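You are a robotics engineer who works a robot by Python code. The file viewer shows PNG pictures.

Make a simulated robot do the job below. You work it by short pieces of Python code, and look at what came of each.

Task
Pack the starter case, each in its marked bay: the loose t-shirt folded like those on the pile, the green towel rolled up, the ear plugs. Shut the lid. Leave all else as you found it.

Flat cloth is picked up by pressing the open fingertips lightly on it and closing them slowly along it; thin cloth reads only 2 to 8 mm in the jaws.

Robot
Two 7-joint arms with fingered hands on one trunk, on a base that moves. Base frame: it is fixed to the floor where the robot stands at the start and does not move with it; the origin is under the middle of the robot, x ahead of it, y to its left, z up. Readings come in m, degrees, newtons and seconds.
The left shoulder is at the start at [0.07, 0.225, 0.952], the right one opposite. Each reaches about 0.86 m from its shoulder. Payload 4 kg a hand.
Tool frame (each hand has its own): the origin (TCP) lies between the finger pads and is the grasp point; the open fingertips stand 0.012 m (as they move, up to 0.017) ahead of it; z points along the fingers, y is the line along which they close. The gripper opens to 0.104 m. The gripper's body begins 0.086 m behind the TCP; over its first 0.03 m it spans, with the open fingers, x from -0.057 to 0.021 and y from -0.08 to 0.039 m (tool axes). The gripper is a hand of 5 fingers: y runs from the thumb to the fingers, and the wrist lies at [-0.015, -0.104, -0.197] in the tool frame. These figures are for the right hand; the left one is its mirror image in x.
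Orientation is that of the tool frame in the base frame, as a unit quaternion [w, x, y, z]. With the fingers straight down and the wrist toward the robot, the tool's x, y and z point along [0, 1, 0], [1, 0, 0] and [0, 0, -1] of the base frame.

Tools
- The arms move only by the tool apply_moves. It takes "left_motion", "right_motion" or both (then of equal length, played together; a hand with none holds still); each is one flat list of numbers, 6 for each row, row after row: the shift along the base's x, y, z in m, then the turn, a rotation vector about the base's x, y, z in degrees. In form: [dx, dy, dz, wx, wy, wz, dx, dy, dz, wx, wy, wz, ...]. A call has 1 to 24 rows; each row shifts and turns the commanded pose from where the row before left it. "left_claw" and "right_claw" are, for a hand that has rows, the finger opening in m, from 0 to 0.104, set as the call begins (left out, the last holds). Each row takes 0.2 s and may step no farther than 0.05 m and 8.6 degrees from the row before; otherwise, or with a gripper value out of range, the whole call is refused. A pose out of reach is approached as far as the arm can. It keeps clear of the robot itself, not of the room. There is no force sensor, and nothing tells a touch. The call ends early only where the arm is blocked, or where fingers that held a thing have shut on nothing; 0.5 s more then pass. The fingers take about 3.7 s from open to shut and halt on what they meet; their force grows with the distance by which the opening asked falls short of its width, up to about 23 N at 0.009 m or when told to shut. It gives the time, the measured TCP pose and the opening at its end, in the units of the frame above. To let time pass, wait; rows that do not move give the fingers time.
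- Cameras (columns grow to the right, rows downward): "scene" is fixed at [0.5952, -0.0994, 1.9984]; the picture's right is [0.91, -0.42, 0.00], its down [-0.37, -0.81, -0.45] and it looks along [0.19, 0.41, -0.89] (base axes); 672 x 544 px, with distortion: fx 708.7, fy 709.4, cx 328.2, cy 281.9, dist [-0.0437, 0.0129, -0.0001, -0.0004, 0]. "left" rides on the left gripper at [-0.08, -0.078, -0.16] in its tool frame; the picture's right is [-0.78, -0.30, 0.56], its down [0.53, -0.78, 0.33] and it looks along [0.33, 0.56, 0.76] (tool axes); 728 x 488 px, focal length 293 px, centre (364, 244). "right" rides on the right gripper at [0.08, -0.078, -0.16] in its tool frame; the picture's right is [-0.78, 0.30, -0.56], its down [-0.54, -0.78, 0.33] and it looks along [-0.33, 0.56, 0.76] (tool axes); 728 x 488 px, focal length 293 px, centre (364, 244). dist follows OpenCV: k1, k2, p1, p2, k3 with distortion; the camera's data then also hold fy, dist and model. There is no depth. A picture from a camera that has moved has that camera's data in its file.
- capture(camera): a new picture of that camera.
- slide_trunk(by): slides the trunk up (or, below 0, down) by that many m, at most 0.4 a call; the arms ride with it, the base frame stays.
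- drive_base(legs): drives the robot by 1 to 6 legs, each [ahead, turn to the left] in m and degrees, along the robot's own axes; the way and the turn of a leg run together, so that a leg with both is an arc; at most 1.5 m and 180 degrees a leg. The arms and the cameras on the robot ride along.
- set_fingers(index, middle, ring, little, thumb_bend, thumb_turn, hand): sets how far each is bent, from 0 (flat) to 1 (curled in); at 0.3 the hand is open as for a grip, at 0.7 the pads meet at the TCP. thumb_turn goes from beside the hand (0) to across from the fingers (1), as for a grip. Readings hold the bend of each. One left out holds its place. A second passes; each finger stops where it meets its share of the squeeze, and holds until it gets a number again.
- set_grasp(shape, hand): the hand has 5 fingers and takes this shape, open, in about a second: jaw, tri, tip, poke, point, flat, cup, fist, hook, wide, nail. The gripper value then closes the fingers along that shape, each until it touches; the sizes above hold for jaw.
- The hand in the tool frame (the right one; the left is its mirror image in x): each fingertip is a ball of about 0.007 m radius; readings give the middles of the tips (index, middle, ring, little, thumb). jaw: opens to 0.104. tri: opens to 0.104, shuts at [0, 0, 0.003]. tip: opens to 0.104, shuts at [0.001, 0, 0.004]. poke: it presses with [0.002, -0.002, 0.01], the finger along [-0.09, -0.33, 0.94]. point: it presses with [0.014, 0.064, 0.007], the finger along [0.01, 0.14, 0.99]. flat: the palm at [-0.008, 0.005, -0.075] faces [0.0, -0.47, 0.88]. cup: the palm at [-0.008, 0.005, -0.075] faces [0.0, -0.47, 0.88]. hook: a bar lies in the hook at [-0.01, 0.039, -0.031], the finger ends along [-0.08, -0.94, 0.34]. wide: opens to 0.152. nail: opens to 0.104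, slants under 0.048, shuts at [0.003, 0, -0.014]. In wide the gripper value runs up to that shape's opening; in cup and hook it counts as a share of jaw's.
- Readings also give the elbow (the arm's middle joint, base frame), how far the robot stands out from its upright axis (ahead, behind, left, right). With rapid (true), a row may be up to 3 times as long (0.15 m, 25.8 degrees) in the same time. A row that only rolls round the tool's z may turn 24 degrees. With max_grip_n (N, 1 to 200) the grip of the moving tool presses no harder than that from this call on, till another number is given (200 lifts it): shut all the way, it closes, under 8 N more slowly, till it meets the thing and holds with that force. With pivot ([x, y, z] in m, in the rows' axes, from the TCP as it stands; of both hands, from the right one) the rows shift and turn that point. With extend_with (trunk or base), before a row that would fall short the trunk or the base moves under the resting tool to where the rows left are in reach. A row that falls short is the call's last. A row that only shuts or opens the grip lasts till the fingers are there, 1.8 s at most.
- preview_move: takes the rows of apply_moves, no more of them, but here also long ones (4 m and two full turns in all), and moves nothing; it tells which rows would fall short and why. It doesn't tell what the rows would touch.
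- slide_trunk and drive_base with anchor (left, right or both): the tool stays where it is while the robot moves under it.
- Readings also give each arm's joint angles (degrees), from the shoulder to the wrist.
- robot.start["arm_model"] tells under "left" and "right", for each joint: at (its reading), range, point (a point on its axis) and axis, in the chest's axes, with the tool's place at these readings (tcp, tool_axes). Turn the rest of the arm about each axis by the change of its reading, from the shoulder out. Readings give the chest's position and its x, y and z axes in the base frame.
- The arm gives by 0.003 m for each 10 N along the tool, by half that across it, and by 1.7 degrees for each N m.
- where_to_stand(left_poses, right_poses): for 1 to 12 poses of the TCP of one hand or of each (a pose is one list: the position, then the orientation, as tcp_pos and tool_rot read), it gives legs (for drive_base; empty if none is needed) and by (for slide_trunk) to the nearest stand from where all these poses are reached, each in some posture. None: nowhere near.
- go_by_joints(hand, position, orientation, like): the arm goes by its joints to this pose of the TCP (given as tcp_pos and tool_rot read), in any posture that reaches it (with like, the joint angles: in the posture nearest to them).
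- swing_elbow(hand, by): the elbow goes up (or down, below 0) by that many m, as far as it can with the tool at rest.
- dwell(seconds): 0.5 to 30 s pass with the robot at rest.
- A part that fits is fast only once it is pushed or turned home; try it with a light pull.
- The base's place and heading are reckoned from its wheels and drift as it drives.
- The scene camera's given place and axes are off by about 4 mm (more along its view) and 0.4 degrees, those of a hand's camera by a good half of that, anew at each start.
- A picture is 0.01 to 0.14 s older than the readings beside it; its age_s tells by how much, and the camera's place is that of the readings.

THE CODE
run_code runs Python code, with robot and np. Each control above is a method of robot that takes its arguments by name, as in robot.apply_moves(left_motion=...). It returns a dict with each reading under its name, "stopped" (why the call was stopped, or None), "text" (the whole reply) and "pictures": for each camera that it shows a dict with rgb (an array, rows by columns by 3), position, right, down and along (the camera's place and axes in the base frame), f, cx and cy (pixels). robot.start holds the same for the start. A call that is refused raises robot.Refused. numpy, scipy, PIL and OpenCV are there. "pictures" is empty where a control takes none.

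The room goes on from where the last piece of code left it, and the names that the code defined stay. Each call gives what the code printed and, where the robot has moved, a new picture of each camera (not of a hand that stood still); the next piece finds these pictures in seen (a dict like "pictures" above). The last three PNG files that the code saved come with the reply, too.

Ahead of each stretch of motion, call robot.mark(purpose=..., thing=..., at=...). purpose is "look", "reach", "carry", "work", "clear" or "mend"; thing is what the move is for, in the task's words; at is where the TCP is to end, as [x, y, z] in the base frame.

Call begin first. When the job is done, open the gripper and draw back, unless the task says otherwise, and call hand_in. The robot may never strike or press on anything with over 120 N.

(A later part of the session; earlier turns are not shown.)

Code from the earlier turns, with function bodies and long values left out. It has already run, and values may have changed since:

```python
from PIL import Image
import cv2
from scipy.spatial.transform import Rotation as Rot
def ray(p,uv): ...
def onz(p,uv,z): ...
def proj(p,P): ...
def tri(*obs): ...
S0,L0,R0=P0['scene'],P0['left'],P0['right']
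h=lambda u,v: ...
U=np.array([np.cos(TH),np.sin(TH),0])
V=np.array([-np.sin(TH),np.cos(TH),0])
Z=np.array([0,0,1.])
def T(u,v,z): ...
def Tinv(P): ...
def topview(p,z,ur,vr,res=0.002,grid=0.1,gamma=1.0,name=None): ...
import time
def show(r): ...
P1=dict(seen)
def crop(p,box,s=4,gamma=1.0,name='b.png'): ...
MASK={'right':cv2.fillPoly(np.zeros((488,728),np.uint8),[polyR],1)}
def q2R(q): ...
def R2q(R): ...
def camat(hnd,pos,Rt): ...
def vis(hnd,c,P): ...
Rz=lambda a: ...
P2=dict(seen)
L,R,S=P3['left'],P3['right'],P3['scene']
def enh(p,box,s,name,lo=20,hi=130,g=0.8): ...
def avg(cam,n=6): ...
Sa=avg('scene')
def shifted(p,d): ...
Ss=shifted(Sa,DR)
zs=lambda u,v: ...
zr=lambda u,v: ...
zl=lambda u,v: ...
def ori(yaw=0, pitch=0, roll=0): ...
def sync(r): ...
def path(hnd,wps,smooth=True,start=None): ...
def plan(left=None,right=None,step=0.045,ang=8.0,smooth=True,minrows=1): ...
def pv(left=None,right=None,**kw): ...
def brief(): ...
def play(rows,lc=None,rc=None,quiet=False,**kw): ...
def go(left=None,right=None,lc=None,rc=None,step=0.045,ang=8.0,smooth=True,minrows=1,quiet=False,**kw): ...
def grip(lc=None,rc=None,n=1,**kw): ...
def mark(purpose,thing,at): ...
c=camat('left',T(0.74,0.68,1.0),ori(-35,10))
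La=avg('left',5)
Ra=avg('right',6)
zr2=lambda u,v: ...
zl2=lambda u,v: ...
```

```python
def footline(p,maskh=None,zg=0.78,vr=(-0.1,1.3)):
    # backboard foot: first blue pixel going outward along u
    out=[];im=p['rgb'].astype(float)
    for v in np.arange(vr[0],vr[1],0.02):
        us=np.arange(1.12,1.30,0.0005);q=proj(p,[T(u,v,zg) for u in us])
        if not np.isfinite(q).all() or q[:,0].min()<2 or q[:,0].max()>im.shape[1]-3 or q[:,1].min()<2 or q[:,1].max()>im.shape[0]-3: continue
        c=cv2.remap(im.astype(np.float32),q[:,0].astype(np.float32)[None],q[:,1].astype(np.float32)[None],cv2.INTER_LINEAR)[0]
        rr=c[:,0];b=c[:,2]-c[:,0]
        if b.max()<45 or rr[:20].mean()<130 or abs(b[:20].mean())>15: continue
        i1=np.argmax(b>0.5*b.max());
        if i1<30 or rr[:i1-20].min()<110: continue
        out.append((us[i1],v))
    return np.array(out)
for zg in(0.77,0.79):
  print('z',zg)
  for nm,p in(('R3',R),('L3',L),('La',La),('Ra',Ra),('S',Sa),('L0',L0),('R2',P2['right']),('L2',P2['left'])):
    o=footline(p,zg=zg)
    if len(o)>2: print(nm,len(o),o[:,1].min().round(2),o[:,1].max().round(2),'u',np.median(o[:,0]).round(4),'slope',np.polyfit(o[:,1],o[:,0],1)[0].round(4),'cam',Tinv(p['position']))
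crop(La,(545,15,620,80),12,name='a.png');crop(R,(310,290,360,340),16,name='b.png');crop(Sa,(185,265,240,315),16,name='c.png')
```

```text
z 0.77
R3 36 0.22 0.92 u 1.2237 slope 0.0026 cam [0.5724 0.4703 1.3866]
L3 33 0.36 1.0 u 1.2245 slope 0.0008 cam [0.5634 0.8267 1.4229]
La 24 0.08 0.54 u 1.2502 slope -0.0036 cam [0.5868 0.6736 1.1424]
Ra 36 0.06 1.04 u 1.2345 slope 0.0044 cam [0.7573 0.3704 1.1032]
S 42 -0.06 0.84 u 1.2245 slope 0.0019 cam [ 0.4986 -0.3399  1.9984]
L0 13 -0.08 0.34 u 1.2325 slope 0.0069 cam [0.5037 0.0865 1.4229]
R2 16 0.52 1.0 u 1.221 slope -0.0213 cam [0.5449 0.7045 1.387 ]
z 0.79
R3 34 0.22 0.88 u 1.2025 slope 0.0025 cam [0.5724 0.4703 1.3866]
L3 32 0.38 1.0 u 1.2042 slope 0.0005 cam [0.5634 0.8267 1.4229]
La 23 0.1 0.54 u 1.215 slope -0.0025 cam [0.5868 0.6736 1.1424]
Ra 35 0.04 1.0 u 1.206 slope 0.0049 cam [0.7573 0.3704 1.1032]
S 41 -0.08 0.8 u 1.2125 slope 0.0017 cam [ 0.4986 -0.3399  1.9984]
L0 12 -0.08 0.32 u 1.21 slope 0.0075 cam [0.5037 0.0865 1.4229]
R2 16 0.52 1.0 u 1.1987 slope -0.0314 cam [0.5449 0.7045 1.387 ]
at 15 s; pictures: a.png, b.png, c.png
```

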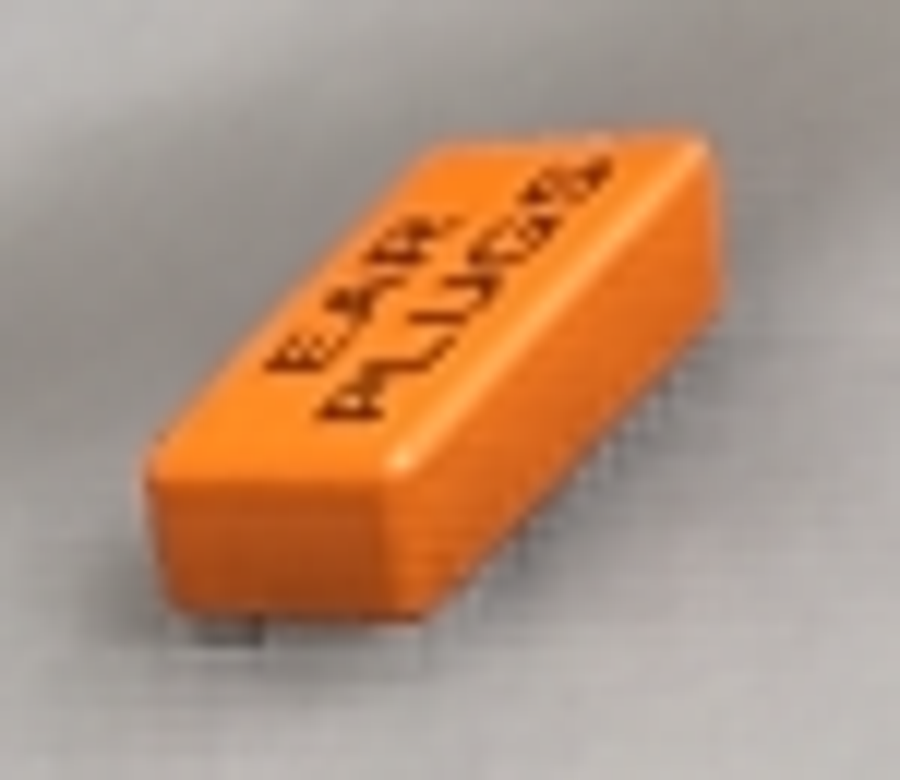

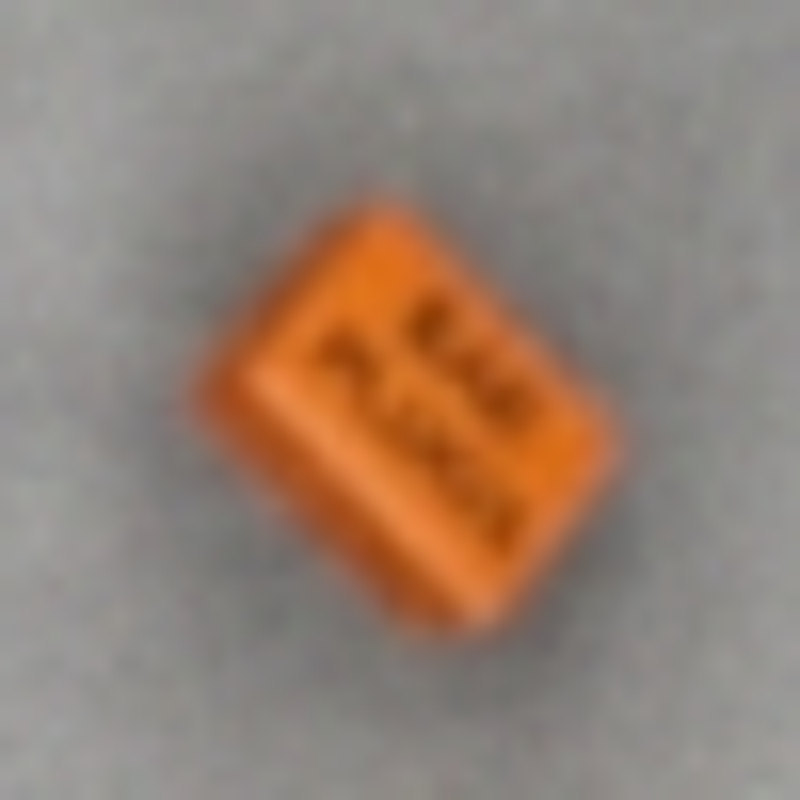

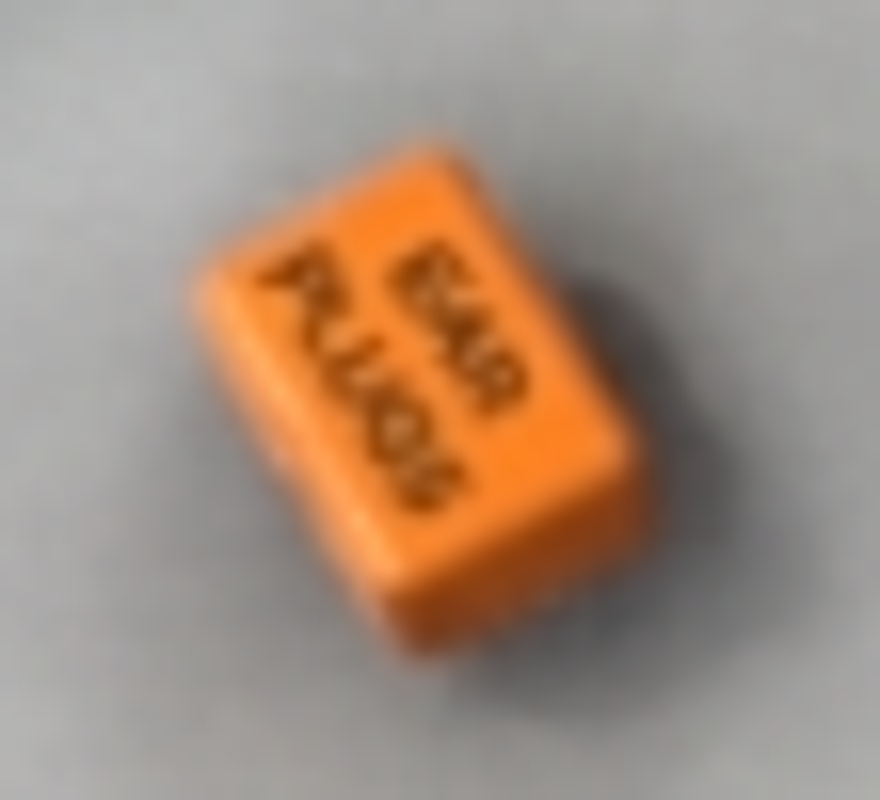

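```python
def refine_quad(p,quad,w=2.5):
    g=p['rgb'].astype(np.float32)[...,0];quad=np.array(quad,float)
    for it in range(3):
        lines=[];c=quad.mean(0)
        for i in range(4):
            a,b=quad[i],quad[(i+1)%4];d=(b-a)/np.linalg.norm(b-a);n=np.array([-d[1],d[0]])
            if n@(a-c)<0:n=-n
            pts=[]
            for t in np.linspace(.15,.85,15):
                ss=np.arange(-w,w+.01,.1);q=(a+t*(b-a))[None]+ss[:,None]*n
                f=cv2.remap(g,q[:,0].astype(np.float32)[None],q[:,1].astype(np.float32)[None],cv2.INTER_CUBIC)[0]
                k=np.argmin(np.gradient(cv2.GaussianBlur(f[None],(0,0),4)[0]));pts.append(q[k])
            vx,vy,x0,y0=cv2.fitLine(np.array(pts,np.float32),cv2.DIST_HUBER,0,.01,.01).ravel();lines.append(np.cross([x0,y0,1],[x0+vx,y0+vy,1]))
        quad=np.array([(lambda x:x[:2]/x[2])(np.cross(lines[i-1],lines[i])) for i in range(4)])
    return quad
def edgepts(p,A,B,n=40,w=8,mask=None,sign=1,ch=None,thr=12):
    # points of an edge near the projected 3D segment
    im=p['rgb'].astype(np.float32);g=im[...,0] if ch is None else ch(im);out=[]
    for t in np.linspace(0,1,n):
        X=A+t*(B-A);q=proj(p,[X,X+(B-A)*1e-3])
        if not np.isfinite(q).all() or not(w+2<q[0,0]<im.shape[1]-w-2 and w+2<q[0,1]<im.shape[0]-w-2): continue
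        if p.get('dist') is not None and ((X-p['position'])@p['along'])/np.linalg.norm(X-p['position'])<.8: continue
        if mask is not None and mask[int(q[0,1]),int(q[0,0])]: continue
        d=q[1]-q[0];d/=np.linalg.norm(d);nn=np.array([-d[1],d[0]]);ss=np.arange(-w,w+.01,.1)
        f=np.mean([cv2.remap(g,*[(q[0][None]+ss[:,None]*nn+k*d)[:,j].astype(np.float32)[None] for j in(0,1)],cv2.INTER_LINEAR)[0] for k in(-2,-1,0,1,2)],0)
        gr=np.abs(np.gradient(cv2.GaussianBlur(f[None],(0,0),6)[0]))*10;k=np.argmax(gr)
        if gr[k]>thr and 5<k<len(ss)-5: out.append(q[0]+ss[k]*nn)
    return np.array(out)
VW={'S':(Sa,'scene',0),'L0':(L0,'left',0),'R0':(R0,'right',0),'R1':(P1['right'],'right',1),'L2':(P2['left'],'left',2),'R2':(P2['right'],'right',2),'L3':(L,'left',3),'R3':(R,'right',3),'La':(La,'left',3),'Ra':(Ra,'right',3)}
OB=[]
def addq(nm,view,quad,ref=True):
    q=refine_quad(VW[view][0],quad) if ref else np.array(quad,float)
    if ref: print(nm,view,np.abs(q-np.array(quad)).max().round(1))
    for i,a in enumerate(q):
        if np.isfinite(a).all(): OB.append((nm+str(i),view,a))
addq('ts','S',[h(695,848),h(825,956),h(802,987),h(668,877)])
addq('ts','L0',[h(1033,388),h(1118,279),h(1153,289),h(1067,402)])
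addq('ts','R0',[h(262,282),h(431,327),h(426,358),h(252,313)])
addq('ts','R3',[(442,388),(475,405),(477,422),(439,403)])
addq('ns','S',[h(1076,533),h(1323,700),h(1305,718),h(1065,553)])
addq('ns','L0',[h(787,207),h(895,58),h(904,84),h(801,228)])
addq('tw','L0',[h(1222,176),h(1283,100),h(1317,101),h(1257,180)])
addq('tw','R0',[h(552,381),h(624,399),h(624,422),h(551,405)])
cz=lambda x0,y0,s:(lambda u,v:(x0+(u+.5)/s-.5,y0+(v+.5)/s-.5))
a_=cz(545,15,12);b_=cz(310,290,16);c_=cz(185,265,16)
addq('pl','La',[a_(142,462),a_(432,143),a_(712,128),a_(392,472)],False)
addq('pl','R3',[b_(385,192),b_(625,435),b_(485,628),b_(240,372)],False)
addq('pl','S',[c_(440,135),c_(640,452),c_(385,595),c_(190,280)],False)
OB+=[('lid','S',h(852,191)),('lid','L0',h(478,47)),('lid','R3',(653,202.5)),('rfl','S',h(365,990)),('rfl','L0',h(1285,616))]
OB+=[('O',v,q) for v,q in(('Ra',zr2(581,433)),('L3',zl(465,300)),('R3',zr(790,205)),('S',zs(668,228)))]
OB+=[('lobe',v,q) for v,q in(('La',zl2(1067,742)),('R3',zr(225,885)),('S',zs(168,778)))]
OB+=[('ltip',v,q) for v,q in(('La',zl2(878,866)),('R3',zr(117,738)),('S',zs(140,657)))]
LN=[]
for nm,(p,cam,st) in VW.items():
    m=None if cam=='scene' else cv2.dilate(MASK[cam],np.ones((35,35),np.uint8))
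    u0=np.median(footline(p,zg=.79)[:,0]) if len(footline(p,zg=.79))>2 else None
    if u0 and nm not in('R0',):
        e=edgepts(p,T(u0,0.15 if nm in('S','L0') else 0.0,.79),T(u0,1.0,.79),w=3,mask=m,thr=20);LN+=[('back',nm,a) for a in e];print(nm,'back',len(e))
    if nm in('S','L0','R0','R1','L2','L3'):
        e=edgepts(p,T(.435,-.5,.79),T(.435,1.3,.79),n=80,w=6,mask=m,ch=lambda im:im[...,0]-im[...,2],thr=6);LN+=[('front',nm,a) for a in e];print(nm,'front',len(e))
crop(L0,(390,295,440,340),16,name='a.png')
```

```text
ts S 2.5
ts L0 0.9
ts R0 1.1
ts R3 1.5
ns S 1.5
ns L0 1.3
tw L0 1.0
tw R0 0.6
S back 35
S front 11
L0 back 0
L0 front 16
R0 front 17
R1 front 16
L2 front 20
R2 back 7
L3 back 26
L3 front 3
R3 back 28
La back 20
Ra back 19
at 15 s; pictures: a.png
```

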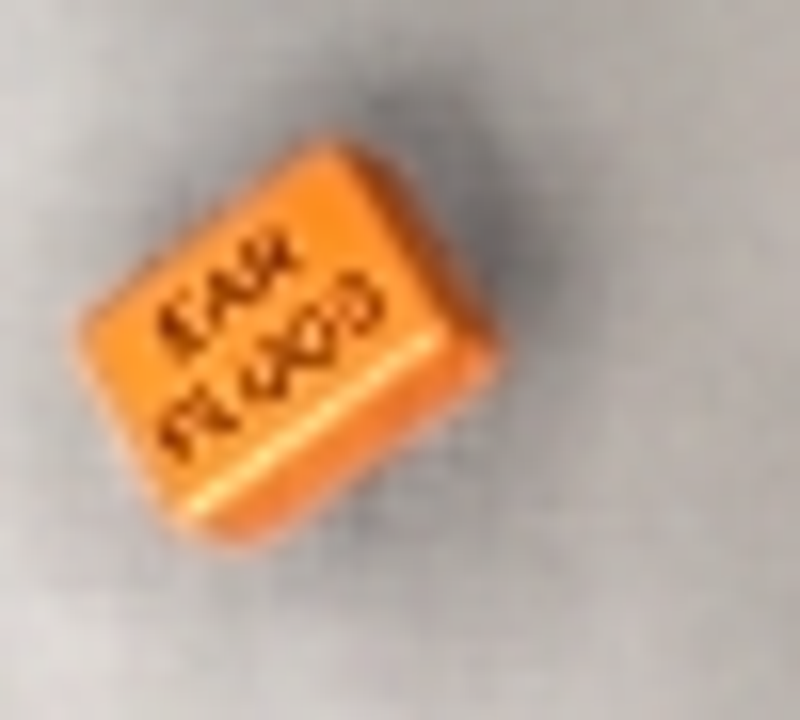

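```python
from scipy.optimize import least_squares
d_=cz(390,295,16)
OB=[o for o in OB if not(o[0].startswith('pl') and o[1]=='L0')]
addq('pl','L0',[d_(72,332),d_(328,132),d_(448,330),d_(180,520)],False)
def corr(p,m,dr=None):
    # m: mount error (3 shift, 3 turn, in camera axes); dr: (du,dv,dyaw,centre)
    C=np.stack([p['right'],p['down'],p['along']],1);uu,_,vt=np.linalg.svd(C);C=uu@vt
    pos=np.array(p['position'])+C@m[:3];C=C@Rot.from_rotvec(m[3:6]).as_matrix()
    if dr is not None:
        Rr=Rot.from_rotvec([0,0,dr[2]]).as_matrix();pos=dr[3]+Rr@(pos-dr[3])+T(dr[0],dr[1],0);C=Rr@C
    q=dict(p);q.update(position=pos,right=C[:,0],down=C[:,1],along=C[:,2]);return q
CEN={0:np.zeros(3),1:np.zeros(3),2:np.array([-0.097,0.548,0]),3:np.array([-0.097,0.548,0])}
names=sorted({o[0] for o in OB});X0=np.array([tri(*[(VW[v][0],q) for n,v,q in OB if n==nm])[0] for nm in names])
def unpack(x):
    M=dict(scene=x[0:6],left=x[6:12],right=x[12:18]);D={0:x[18:21],1:x[21:24],2:x[24:27],3:np.zeros(3)}
    cams={k:corr(p,M[c],(*D[st],CEN[st]) if c!='scene' else (*D[0],CEN[0])) for k,(p,c,st) in VW.items()}
    return M,D,cams,x[27:31],x[31:].reshape(-1,3)
def res(x,verbose=False):
    M,D,cams,tb,X=unpack(x);r=[]
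    for n,v,q in OB:
        e=proj(cams[v],X[names.index(n)])[0]-q;r+=list(e/(0.5 if n[:2] in('ts','ns','tw','pl') else 1.0))
        if verbose and np.abs(e).max()>1: print(n,v,e)
    z0,ub,uf,th=tb;Rr=Rot.from_rotvec([0,0,th]).as_matrix()
    for n,v,q in LN:
        o,d=RAY[(v,tuple(q))];C=np.stack([cams[v]['right'],cams[v]['down'],cams[v]['along']],1);d=C@d;o=cams[v]['position']
        A=Rr@T(ub if n=='back' else uf,0,z0);nn=np.cross(A-o,Rr@V);nn/=np.linalg.norm(nn);r.append(nn@d*cams[v]['f']/1.5)
    for k,(a,b) in dict(scene=(.004,.4),left=(.0022,.22),right=(.0022,.22)).items(): r+=list(M[k][:3]/a)+list(np.degrees(M[k][3:])/b)
    r+=list(D[0]/[.015,.015,.015])+list((D[1]-D[0])/[.005,.005,.015])+list(D[2]/[.004,.004,.007])
    i=[names.index('pl%d'%k) for k in range(4)];r+=list((X[i,2]-X[i,2].mean())/.001)
    i=[names.index(n) for n in names if n[:2] in('ts','tw')];r+=list((X[i,2]-X[i,2].mean())/.001)
    return np.array(r)
RAY={}
for n,v,q in LN:
    p=VW[v][0];o,d=ray(p,q);RAY[(v,tuple(q))]=(o,np.stack([p['right'],p['down'],p['along']],0)@d)
x0=np.r_[np.zeros(27),0.79,1.205,0.435,0,X0.ravel()]
sol=least_squares(res,x0,loss='soft_l1',x_scale=0.01,max_nfev=40)
M,D,cams,tb,X=unpack(sol.x);res(sol.x,True)
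cov=np.linalg.inv(sol.jac.T@sol.jac);print('table',tb,np.sqrt(np.diag(cov))[27:31])
for k in M: print(k,M[k][:3],np.degrees(M[k][3:]))
for k in D: print(k,D[k][:2],np.degrees(D[k][2]))
for n,x in zip(names,X): print(n,Tinv(x))
```

```text
O S [1.3054 0.4581]
lobe R3 [-1.0312  0.032 ]
table [0.7986 1.1927 0.4327 0.0029] [0.0023 0.0036 0.0022 0.0034]
scene [-0.0049  0.002   0.0034] [-0.03   -0.2495  0.3543]
left [-0.0001 -0.0001 -0.0023] [-0.0898  0.1784  0.0268]
right [ 0.0001 -0.0012  0.0002] [-0.0511  0.1524 -0.2865]
0 [-0.0001  0.0042] 0.6969272684369595
1 [0.0027 0.0042] -0.5778156143990716
2 [0.002 0.   ] -0.31689107425216256
3 [0. 0.] 0.0
O [0.848  0.474  0.8731]
lid [ 1.0323 -0.0198  1.3085]
lobe [0.6544 0.4928 0.8054]
ltip [0.6735 0.5294 0.806 ]
ns0 [ 1.197  -0.2147  0.8634]
ns1 [ 1.1991 -0.4687  0.862 ]
ns2 [ 1.1986 -0.4684  0.8153]
ns3 [ 1.1981 -0.2151  0.815 ]
pl0 [0.8102 0.2408 0.8224]
pl1 [0.7968 0.1944 0.8224]
pl2 [0.7652 0.204  0.8222]
pl3 [0.7795 0.2501 0.8218]
rfl [ 0.4917 -0.0243  0.8809]
ts0 [ 0.7632 -0.1296  0.8028]
ts1 [ 0.7637 -0.2705  0.8029]
ts2 [ 0.7265 -0.2706  0.8031]
ts3 [ 0.726  -0.1298  0.803 ]
tw0 [ 0.7409 -0.3997  0.8033]
tw1 [ 0.7414 -0.4911  0.8033]
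tw2 [ 0.7109 -0.4909  0.8028]
tw3 [ 0.7103 -0.4008  0.8031]
at 15 s; pictures: none, as the robot has not moved
```

```python
MOUNT={k:v.copy() for k,v in M.items()};SDR=[*D[0],CEN[0]];ZT=0.799
def fix(p,cam): return corr(p,MOUNT[cam],SDR if cam=='scene' else None)
def cap(cam,n=4):
    ims=[]
    for i in range(n):
        p=robot.capture(camera=cam)['pictures'][cam];ims.append(p['rgb'].astype(float))
    p=dict(p);p['rgb']=np.mean(ims,0).round().astype(np.uint8);return fix(p,cam)
cS,cRa,cLa,cR3,cL3=cams['S'],cams['Ra'],cams['La'],cams['R3'],cams['L3']
for nm,obs in [('cuff corner',[(cRa,zr2(845,785)),(cS,zs(1032,445))]),('fold end',[(cRa,zr2(712,930)),(cS,zs(950,560))]),('rib',[(cRa,zr2(880,470)),(cS,zs(900,170))]),
 ('dark start',[(cRa,zr2(880,545)),(cS,zs(925,215))]),('top',[(cRa,zr2(890,440)),(cS,zs(895,135)),(cR3,zr(965,97))])]:
    X,e=tri(*obs);print(nm,Tinv(X),e)
print(Tinv(onz(cS,zs(1073,290),0.805)),Tinv(onz(cS,zs(1055,452),0.805)))
topview(cS,0.815,(0.62,1.0),(0.3,0.68),res=0.0004,grid=0.05,gamma=0.55,name='a.png')
```

```text
cuff corner [0.8816 0.381  0.8214] [0.0013, 0.0013]
fold end [0.8403 0.3696 0.8236] [0.0016, 0.0016]
rib [0.9018 0.4409 0.8763] [0.0011, 0.0011]
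dark start [0.8952 0.4248 0.8736] [0.0008, 0.0008]
top [0.9101 0.4511 0.8733] [0.0024, 0.0011, 0.0015]
[0.9301 0.4196 0.805 ] [0.8882 0.3837 0.805 ]
at 15 s; pictures: a.png
```

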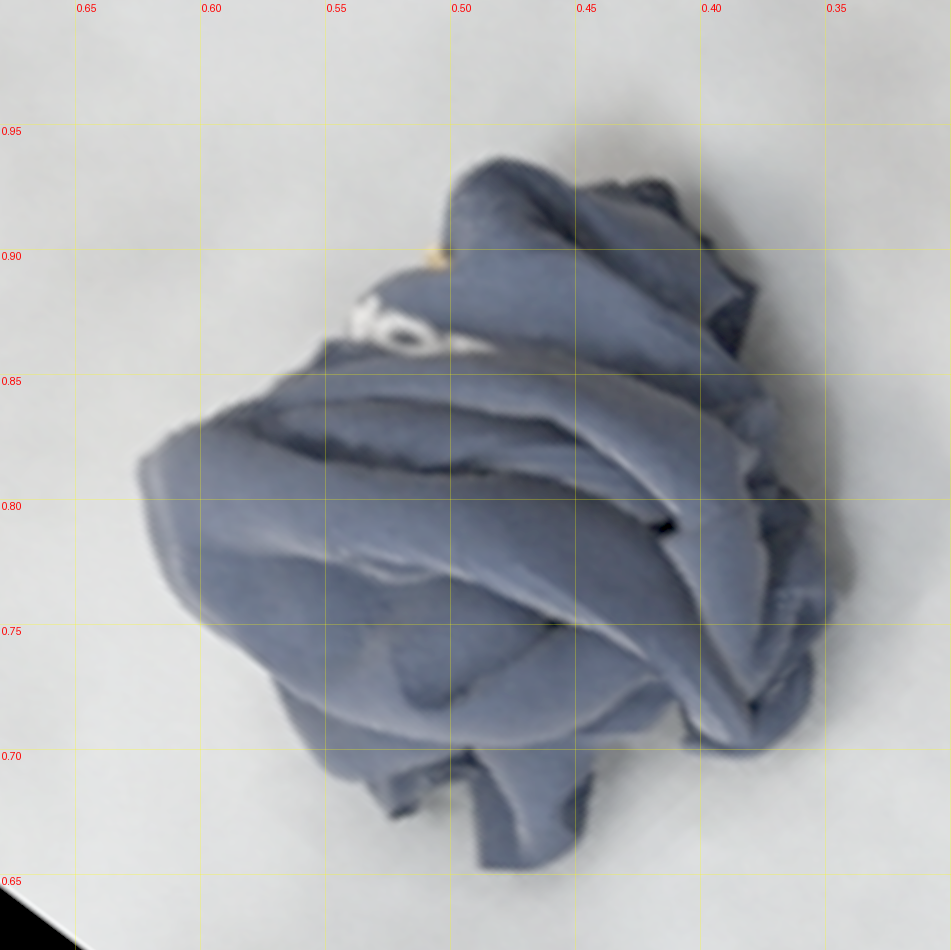

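```python
mark('reach','loose t-shirt',(0.902,0.415,0.832))
r=go(right=[((0.90,0.41,0.91),ori(-15,10)),((0.902,0.415,0.832),ori(-18,10))],step=0.035)
r=grip(rc=0.0,n=2)
print(r['right_fingertips'],r['right_bend'])
```

```text
left [0.7193 0.6805 1.    ] err [-0.0007  0.0005  0.    ] 0.2 open 0.0603 q [134.7, 44.7, -112.3, 95.1, 110.7, -52.3, 14.5] elbow [0.39 0.98 1.12]
right [0.9009 0.4156 0.8351] err [-0.0011  0.0006  0.0031] 0.1 open 0.0598 q [109.1, 12.8, -116.9, 60.2, 72.3, -61.2, 74.3] elbow [0.52 0.26 1.05]
t 16.8 chest [0.141  0.5387 0.9519] stopped None
left [0.7197 0.6806 0.9997] err [-0.0003  0.0006 -0.0003] 0.1 open 0.0603 q [134.7, 44.7, -112.3, 95.1, 110.7, -52.3, 14.5] elbow [0.39 0.98 1.12]
right [0.9013 0.4159 0.8333] err [-0.0007  0.0009  0.0013] 0.0 open 0.0 q [109.1, 12.8, -117.0, 60.4, 72.0, -61.1, 74.5] elbow [0.52 0.26 1.05]
t 20.2 chest [0.1415 0.5389 0.9518] stopped None
[[0.0071, 0.0044, 0.004], [-0.0125, 0.0032, 0.0052], [-0.0275, -0.0002, 0.0018], [-0.0412, 0.0022, -0.0121], [-0.0012, -0.014, 0.0041]] [0.68, 0.71, 0.72, 0.72, 0.67, 1.0]
at 20 s; pictures: scene, right
```

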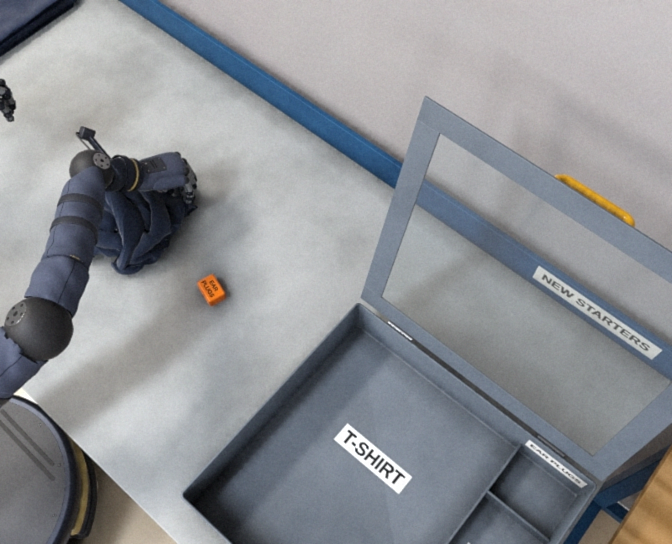

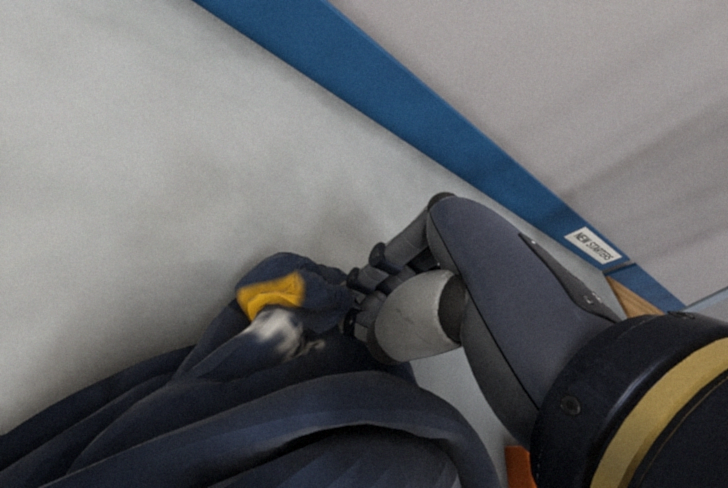

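```python
mark('work','loose t-shirt',(0.902,0.415,1.08))
r=robot.slide_trunk(by=0.25);sync(r);brief();print(r['right_fingertips'])
```

```text
left [0.7207 0.6805 1.2486] err [0. 0. 0.] 0.0 open 0.0603 q [134.7, 44.6, -112.4, 95.1, 110.7, -52.2, 14.6] elbow [0.39 0.98 1.37]
right [0.902  0.416  1.0809] err [0. 0. 0.] 0.0 open 0.0 q [109.0, 12.8, -117.2, 60.5, 72.0, -60.9, 74.6] elbow [0.52 0.26 1.3 ]
t 23.8 chest [0.1425 0.5388 1.2021] stopped None
[[0.0067, 0.0035, 0.0036], [-0.0143, 0.0022, 0.0048], [-0.0275, -0.0002, 0.0018], [-0.0412, 0.0022, -0.0121], [-0.0005, -0.0124, 0.0038]]
at 24 s; pictures: scene, right, left
```

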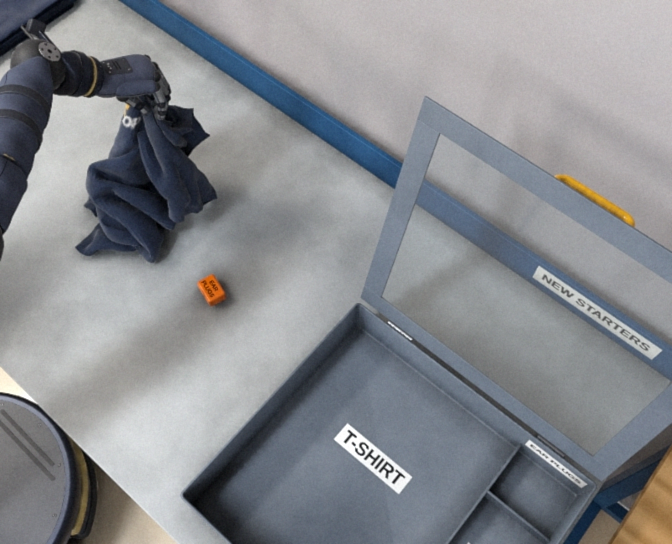

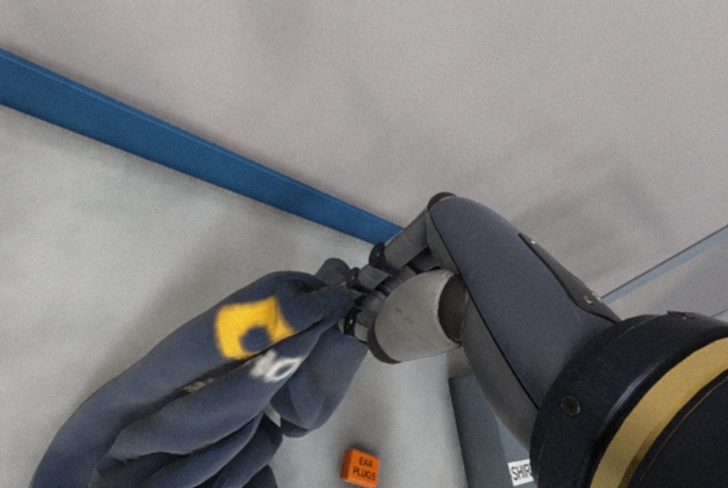

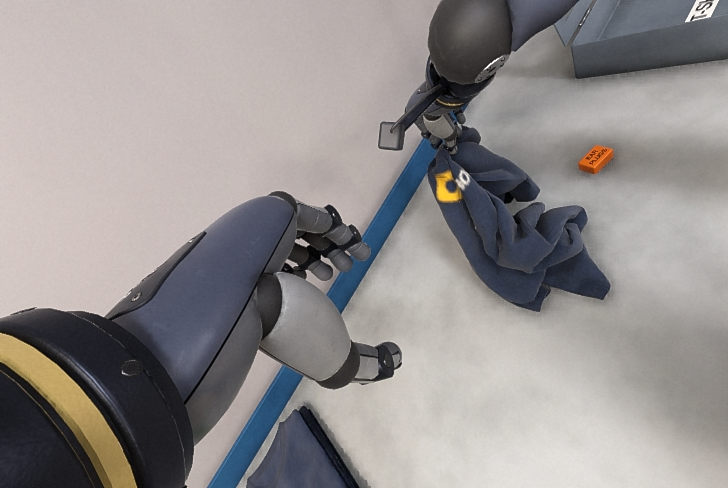

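```python
Lw=[((0.60,0.78,1.38),ori(-35,45))];Rw=[((0.82,0.47,1.60),ori(0,50))]
pv(left=Lw,right=Rw)
c=camat('left',T(*Lw[0][0]),Lw[0][1]);print(Tinv(c['position']),vis('left',c,[T(.82,.47,z) for z in(1.6,1.4,1.2,1.0,.8)]))
```

```text
rows 12 every row is in reach
left fingertips at the last pose, as now bent (base frame): [[0.244, 0.948, 1.405], [0.247, 0.965, 1.405], [0.248, 0.981, 1.409], [0.244, 0.997, 1.418], [0.193, 0.963, 1.353]]
right fingertips at the last pose, as now bent (base frame): [[0.548, 0.778, 1.602], [0.558, 0.759, 1.601], [0.559, 0.746, 1.601], [0.557, 0.728, 1.611], [0.542, 0.767, 1.589]]
[0.4159 0.8094 1.437 ] (array([1, 1, 1, 1, 1]), array([[386.6208,  36.7863],
       [459.0941, 145.1326],
       [523.2661, 241.0687],
       [580.4859, 326.6113],
       [631.8252, 403.3627]]))
at 27 s; pictures: scene
```

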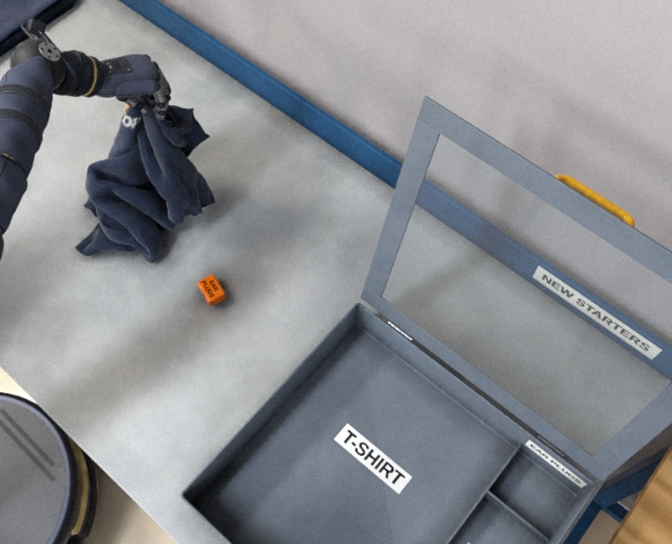

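```python
mark('work','loose t-shirt',(0.82,0.47,1.60))
r=go(left=Lw,right=Rw);print(r['right_fingertips'])
```

```text
left [0.5995 0.7797 1.3815] err [-0.0005 -0.0003  0.0015] 0.2 open 0.0603 q [149.9, 81.1, -102.9, 118.5, 106.3, -44.1, 14.8] elbow [0.25 1.09 1.26]
right [0.8198 0.4696 1.6015] err [-0.0002 -0.0004  0.0015] 0.3 open 0.0 q [142.9, 7.6, -100.9, 44.3, 74.2, -55.9, 45.1] elbow [0.41 0.29 1.46]
t 30.2 chest [0.1425 0.5388 1.2024] stopped None
[[0.0067, 0.0035, 0.0036], [-0.0143, 0.0022, 0.0048], [-0.0275, -0.0002, 0.0018], [-0.0412, 0.0022, -0.0121], [0.0001, -0.0128, 0.0031]]
at 30 s; pictures: scene, right, left
```

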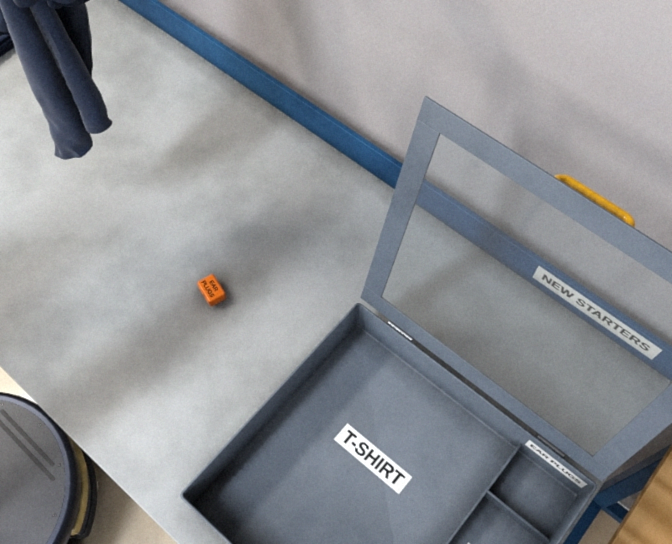

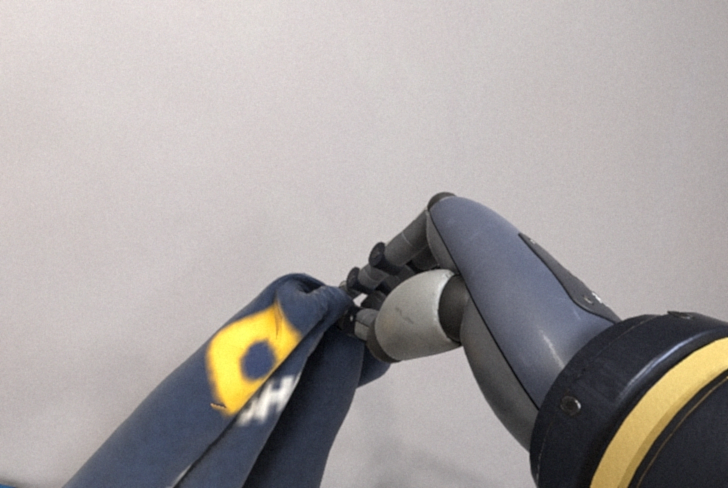

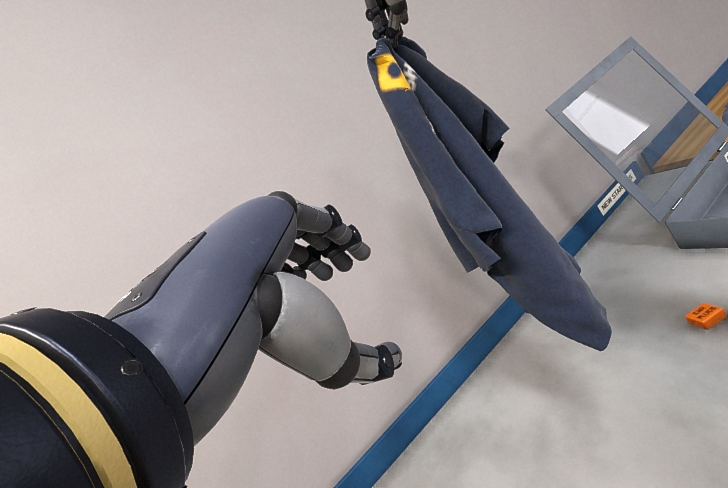

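```python
def upright(p,target,fov=40,size=(700,1000),name=None,lo=20,hi=140,g=0.8,up=Z):
    a=np.array(target)-p['position'];a/=np.linalg.norm(a);rt=np.cross(a,up);rt/=np.linalg.norm(rt);dn=np.cross(a,rt)
    f=size[1]/2/np.tan(np.radians(fov/2));vc=dict(position=p['position'],right=rt,down=dn,along=a,f=f,cx=size[0]/2,cy=size[1]/2)
    xx,yy=np.meshgrid(np.arange(size[0]),np.arange(size[1]))
    d=a+((xx.reshape(-1,1)-vc['cx'])/f)*rt+((yy.reshape(-1,1)-vc['cy'])/f)*dn
    q=np.nan_to_num(proj(p,p['position']+d),nan=-1e4).reshape(size[1],size[0],2).astype(np.float32)
    im=cv2.remap(p['rgb'],q[...,0],q[...,1],cv2.INTER_CUBIC).astype(float)
    im=(255*np.clip((im-lo)/(hi-lo),0,1)**g).astype(np.uint8);vc['rgb']=im
    if name: Image.fromarray(im).save(name)
    return vc
L5=cap('left',1);R5=cap('right',1);S5=cap('scene',1)
vL=upright(L5,T(.82,.47,1.3),fov=72,size=(600,1300),name='a.png')
enh(R5,(60,240,420,488),3.5,'b.png')
enh(S5,(0,0,150,180),5,'c.png')
print(robot.capture(camera='left')['time'])
```

```text
Traceback (most recent call last):
  File "code25", line 16, in <module>
    print(robot.capture(camera='left')['time'])
          ~~~~~~~~~~~~~~~~~~~~~~~~~~~~^^^^^^^^
KeyError: 'time'
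at 33 s; pictures: a.png, b.png, c.png
```

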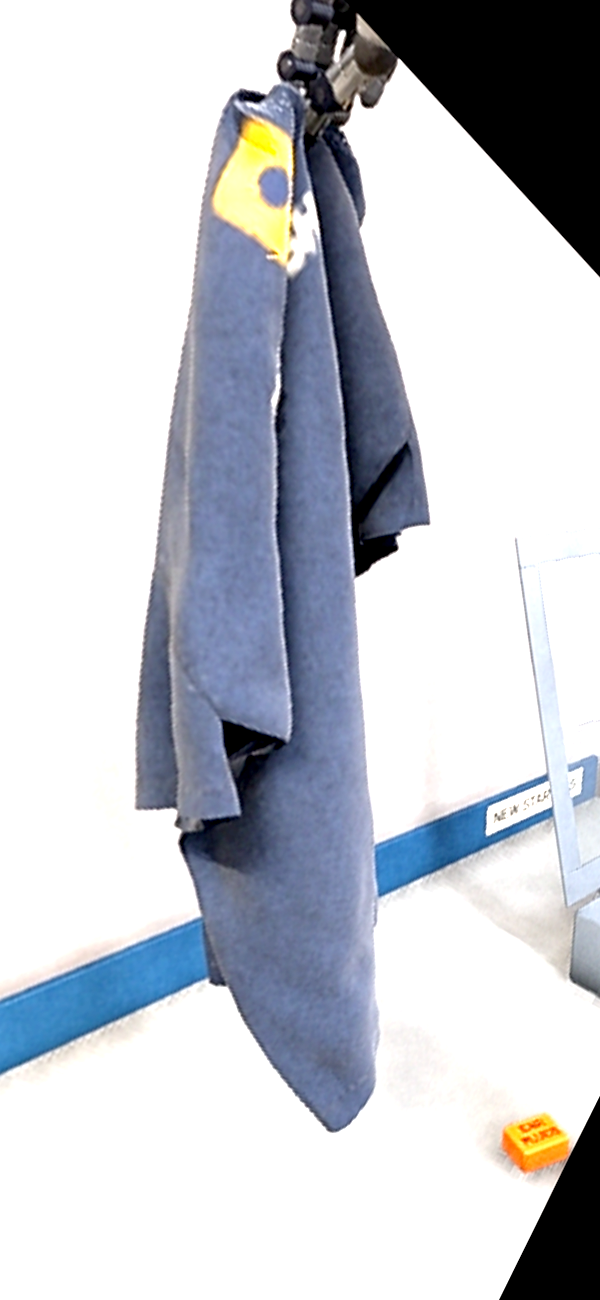

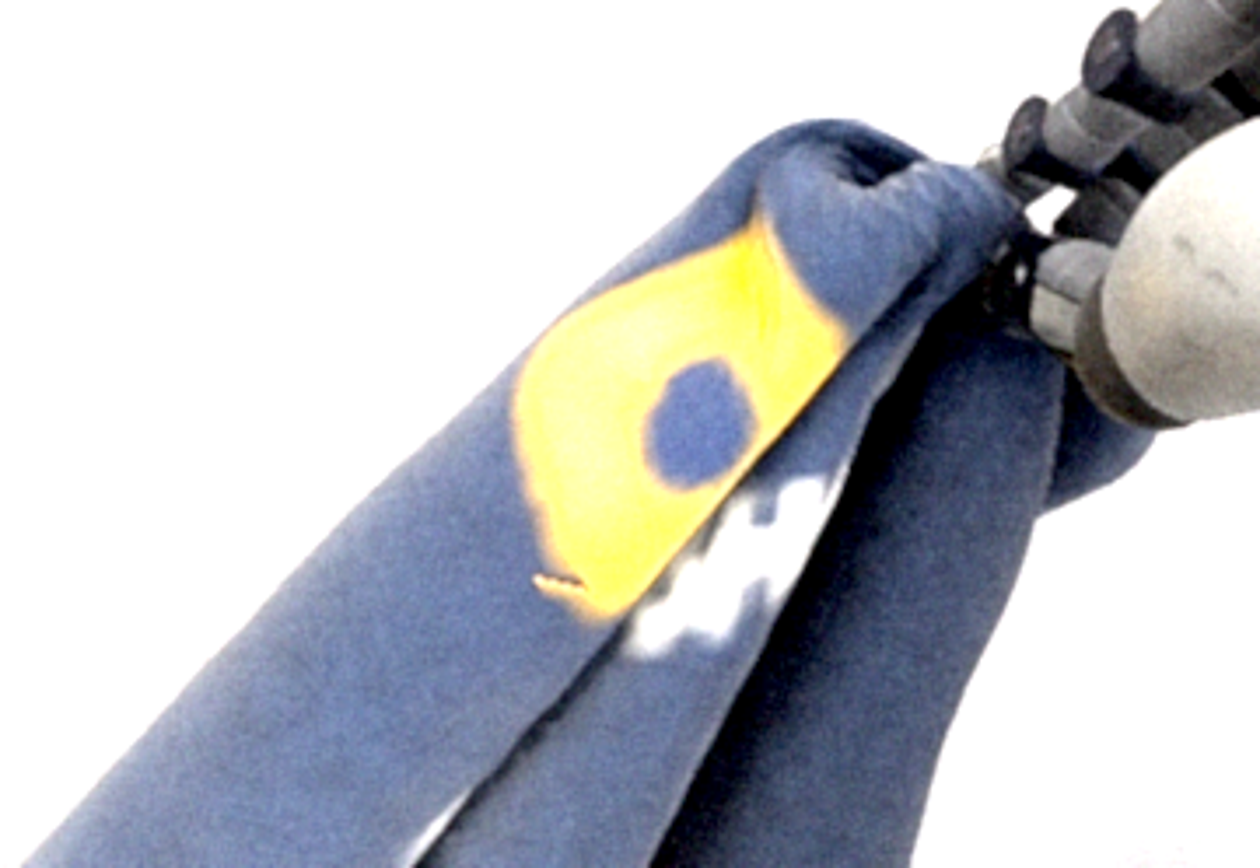

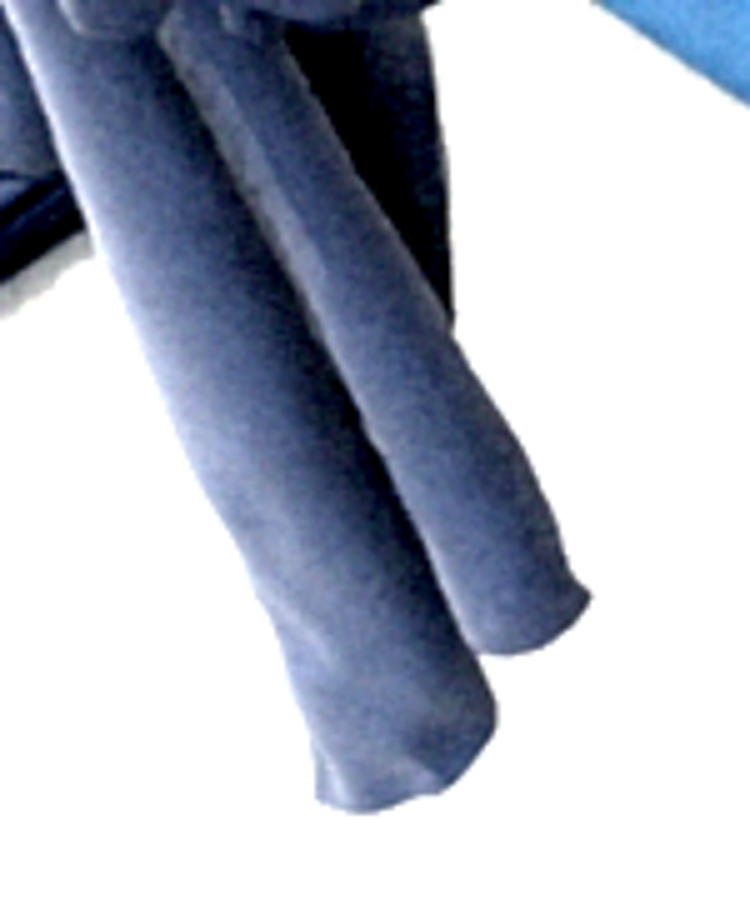

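```python
def Ru(a): return Rot.from_rotvec(U*np.radians(a)).as_matrix()
Ri=Ru(-90)@ori(0,10);print([Tinv(Ri[:,i]) for i in range(3)])
Lw=[((0.83,0.70,1.30),Ri)]
pv(left=Lw)
c=camat('left',T(*Lw[0][0]),Lw[0][1]);print(Tinv(c['position']),vis('left',c,[T(.82,.5,z) for z in(1.6,1.5,1.4,1.3,1.2,1.1,1.0)]))
L5=cap('left',3);vL=upright(L5,T(.82,.47,1.38),fov=52,size=(700,1300),name='a.png')
```

```text
[array([ 0.,  0., -1.]), array([0.9848, 0.1736, 0.    ]), array([ 0.1736, -0.9848,  0.    ])]
rows 12 every row is in reach
left fingertips at the last pose, as now bent (base frame): [[0.492, 1.001, 1.307], [0.492, 1.001, 1.29], [0.491, 1.005, 1.274], [0.485, 1.016, 1.259], [0.43, 0.959, 1.301]]
[0.7253 0.8429 1.3815] (array([0, 1, 1, 1, 0, 1, 1]), array([[850.7142, 208.4695],
       [693.5257, 276.3808],
       [573.7892, 328.1114],
       [479.5444, 368.8287],
       [403.4339, 401.7113],
       [340.683 , 428.822 ],
       [288.058 , 451.558 ]]))
at 33 s; pictures: scene, a.png
```

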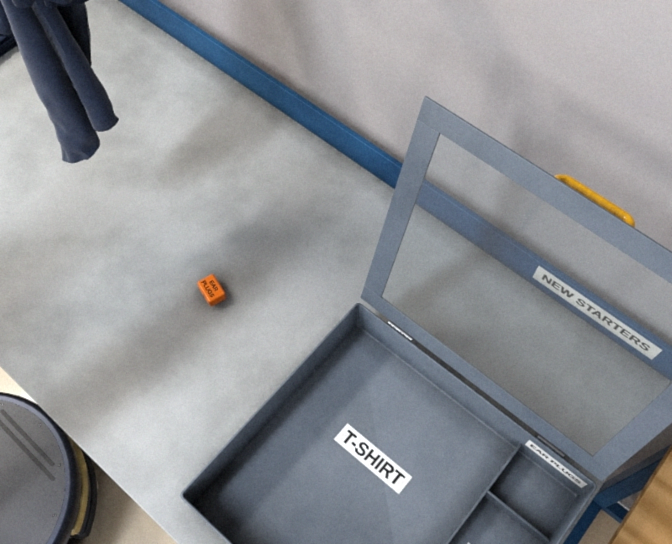

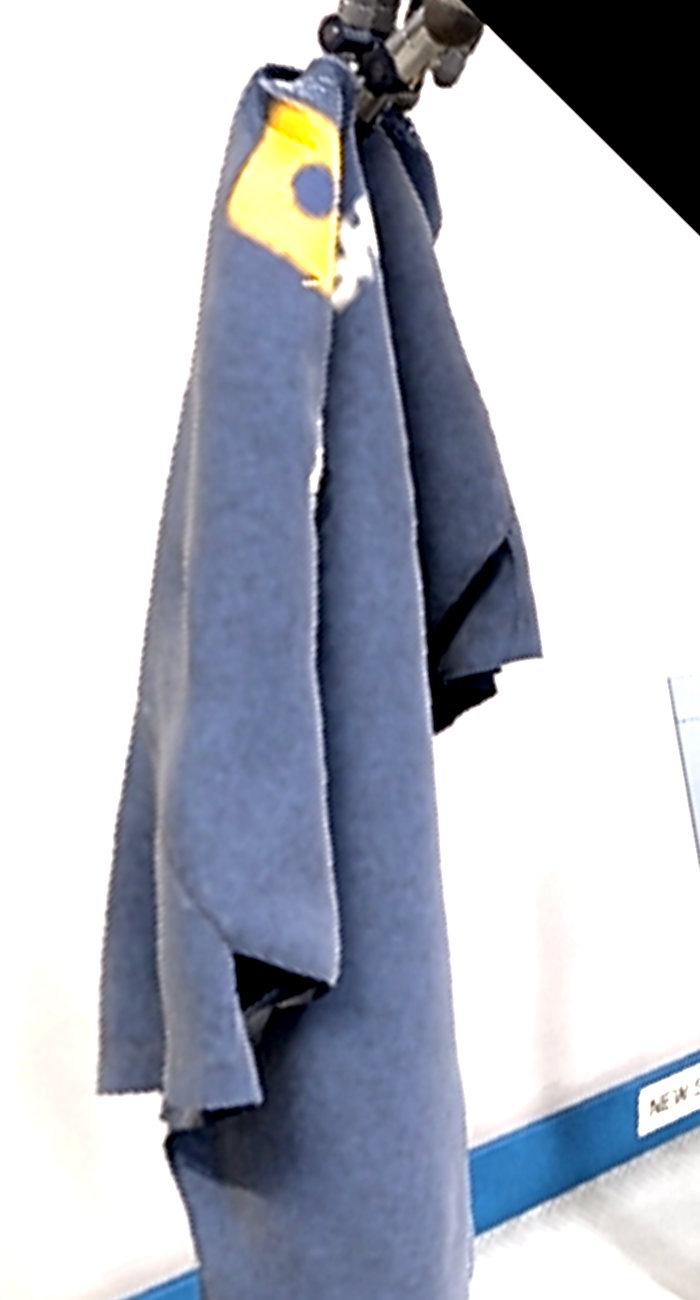

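```python
mark('reach','loose t-shirt',(0.83,0.70,1.30))
r=go(left=[((0.70,0.76,1.33),Ru(-50)@ori(-15,25)),((0.83,0.70,1.30),Ri)],lc=0.05)
time.sleep(2.2)
L6=cap('left',3);vL6=upright(L6,T(.83,.5,1.30),fov=80,size=(700,1300),name='a.png')
```

```text
left [0.8289 0.7003 1.3017] err [-0.0011  0.0003  0.0017] 0.2 open 0.0492 q [95.1, 53.8, -82.9, 84.8, 138.3, -16.0, 44.8] elbow [0.42 1.02 1.22]
right [0.8185 0.4699 1.6018] err [-0.0015 -0.0001  0.0018] 0.4 open 0.0 q [142.9, 7.7, -101.0, 44.7, 74.0, -55.8, 45.5] elbow [0.41 0.29 1.46]
t 36.3 chest [0.1415 0.5389 1.2028] stopped None
at 38 s; pictures: scene, left, a.png
```

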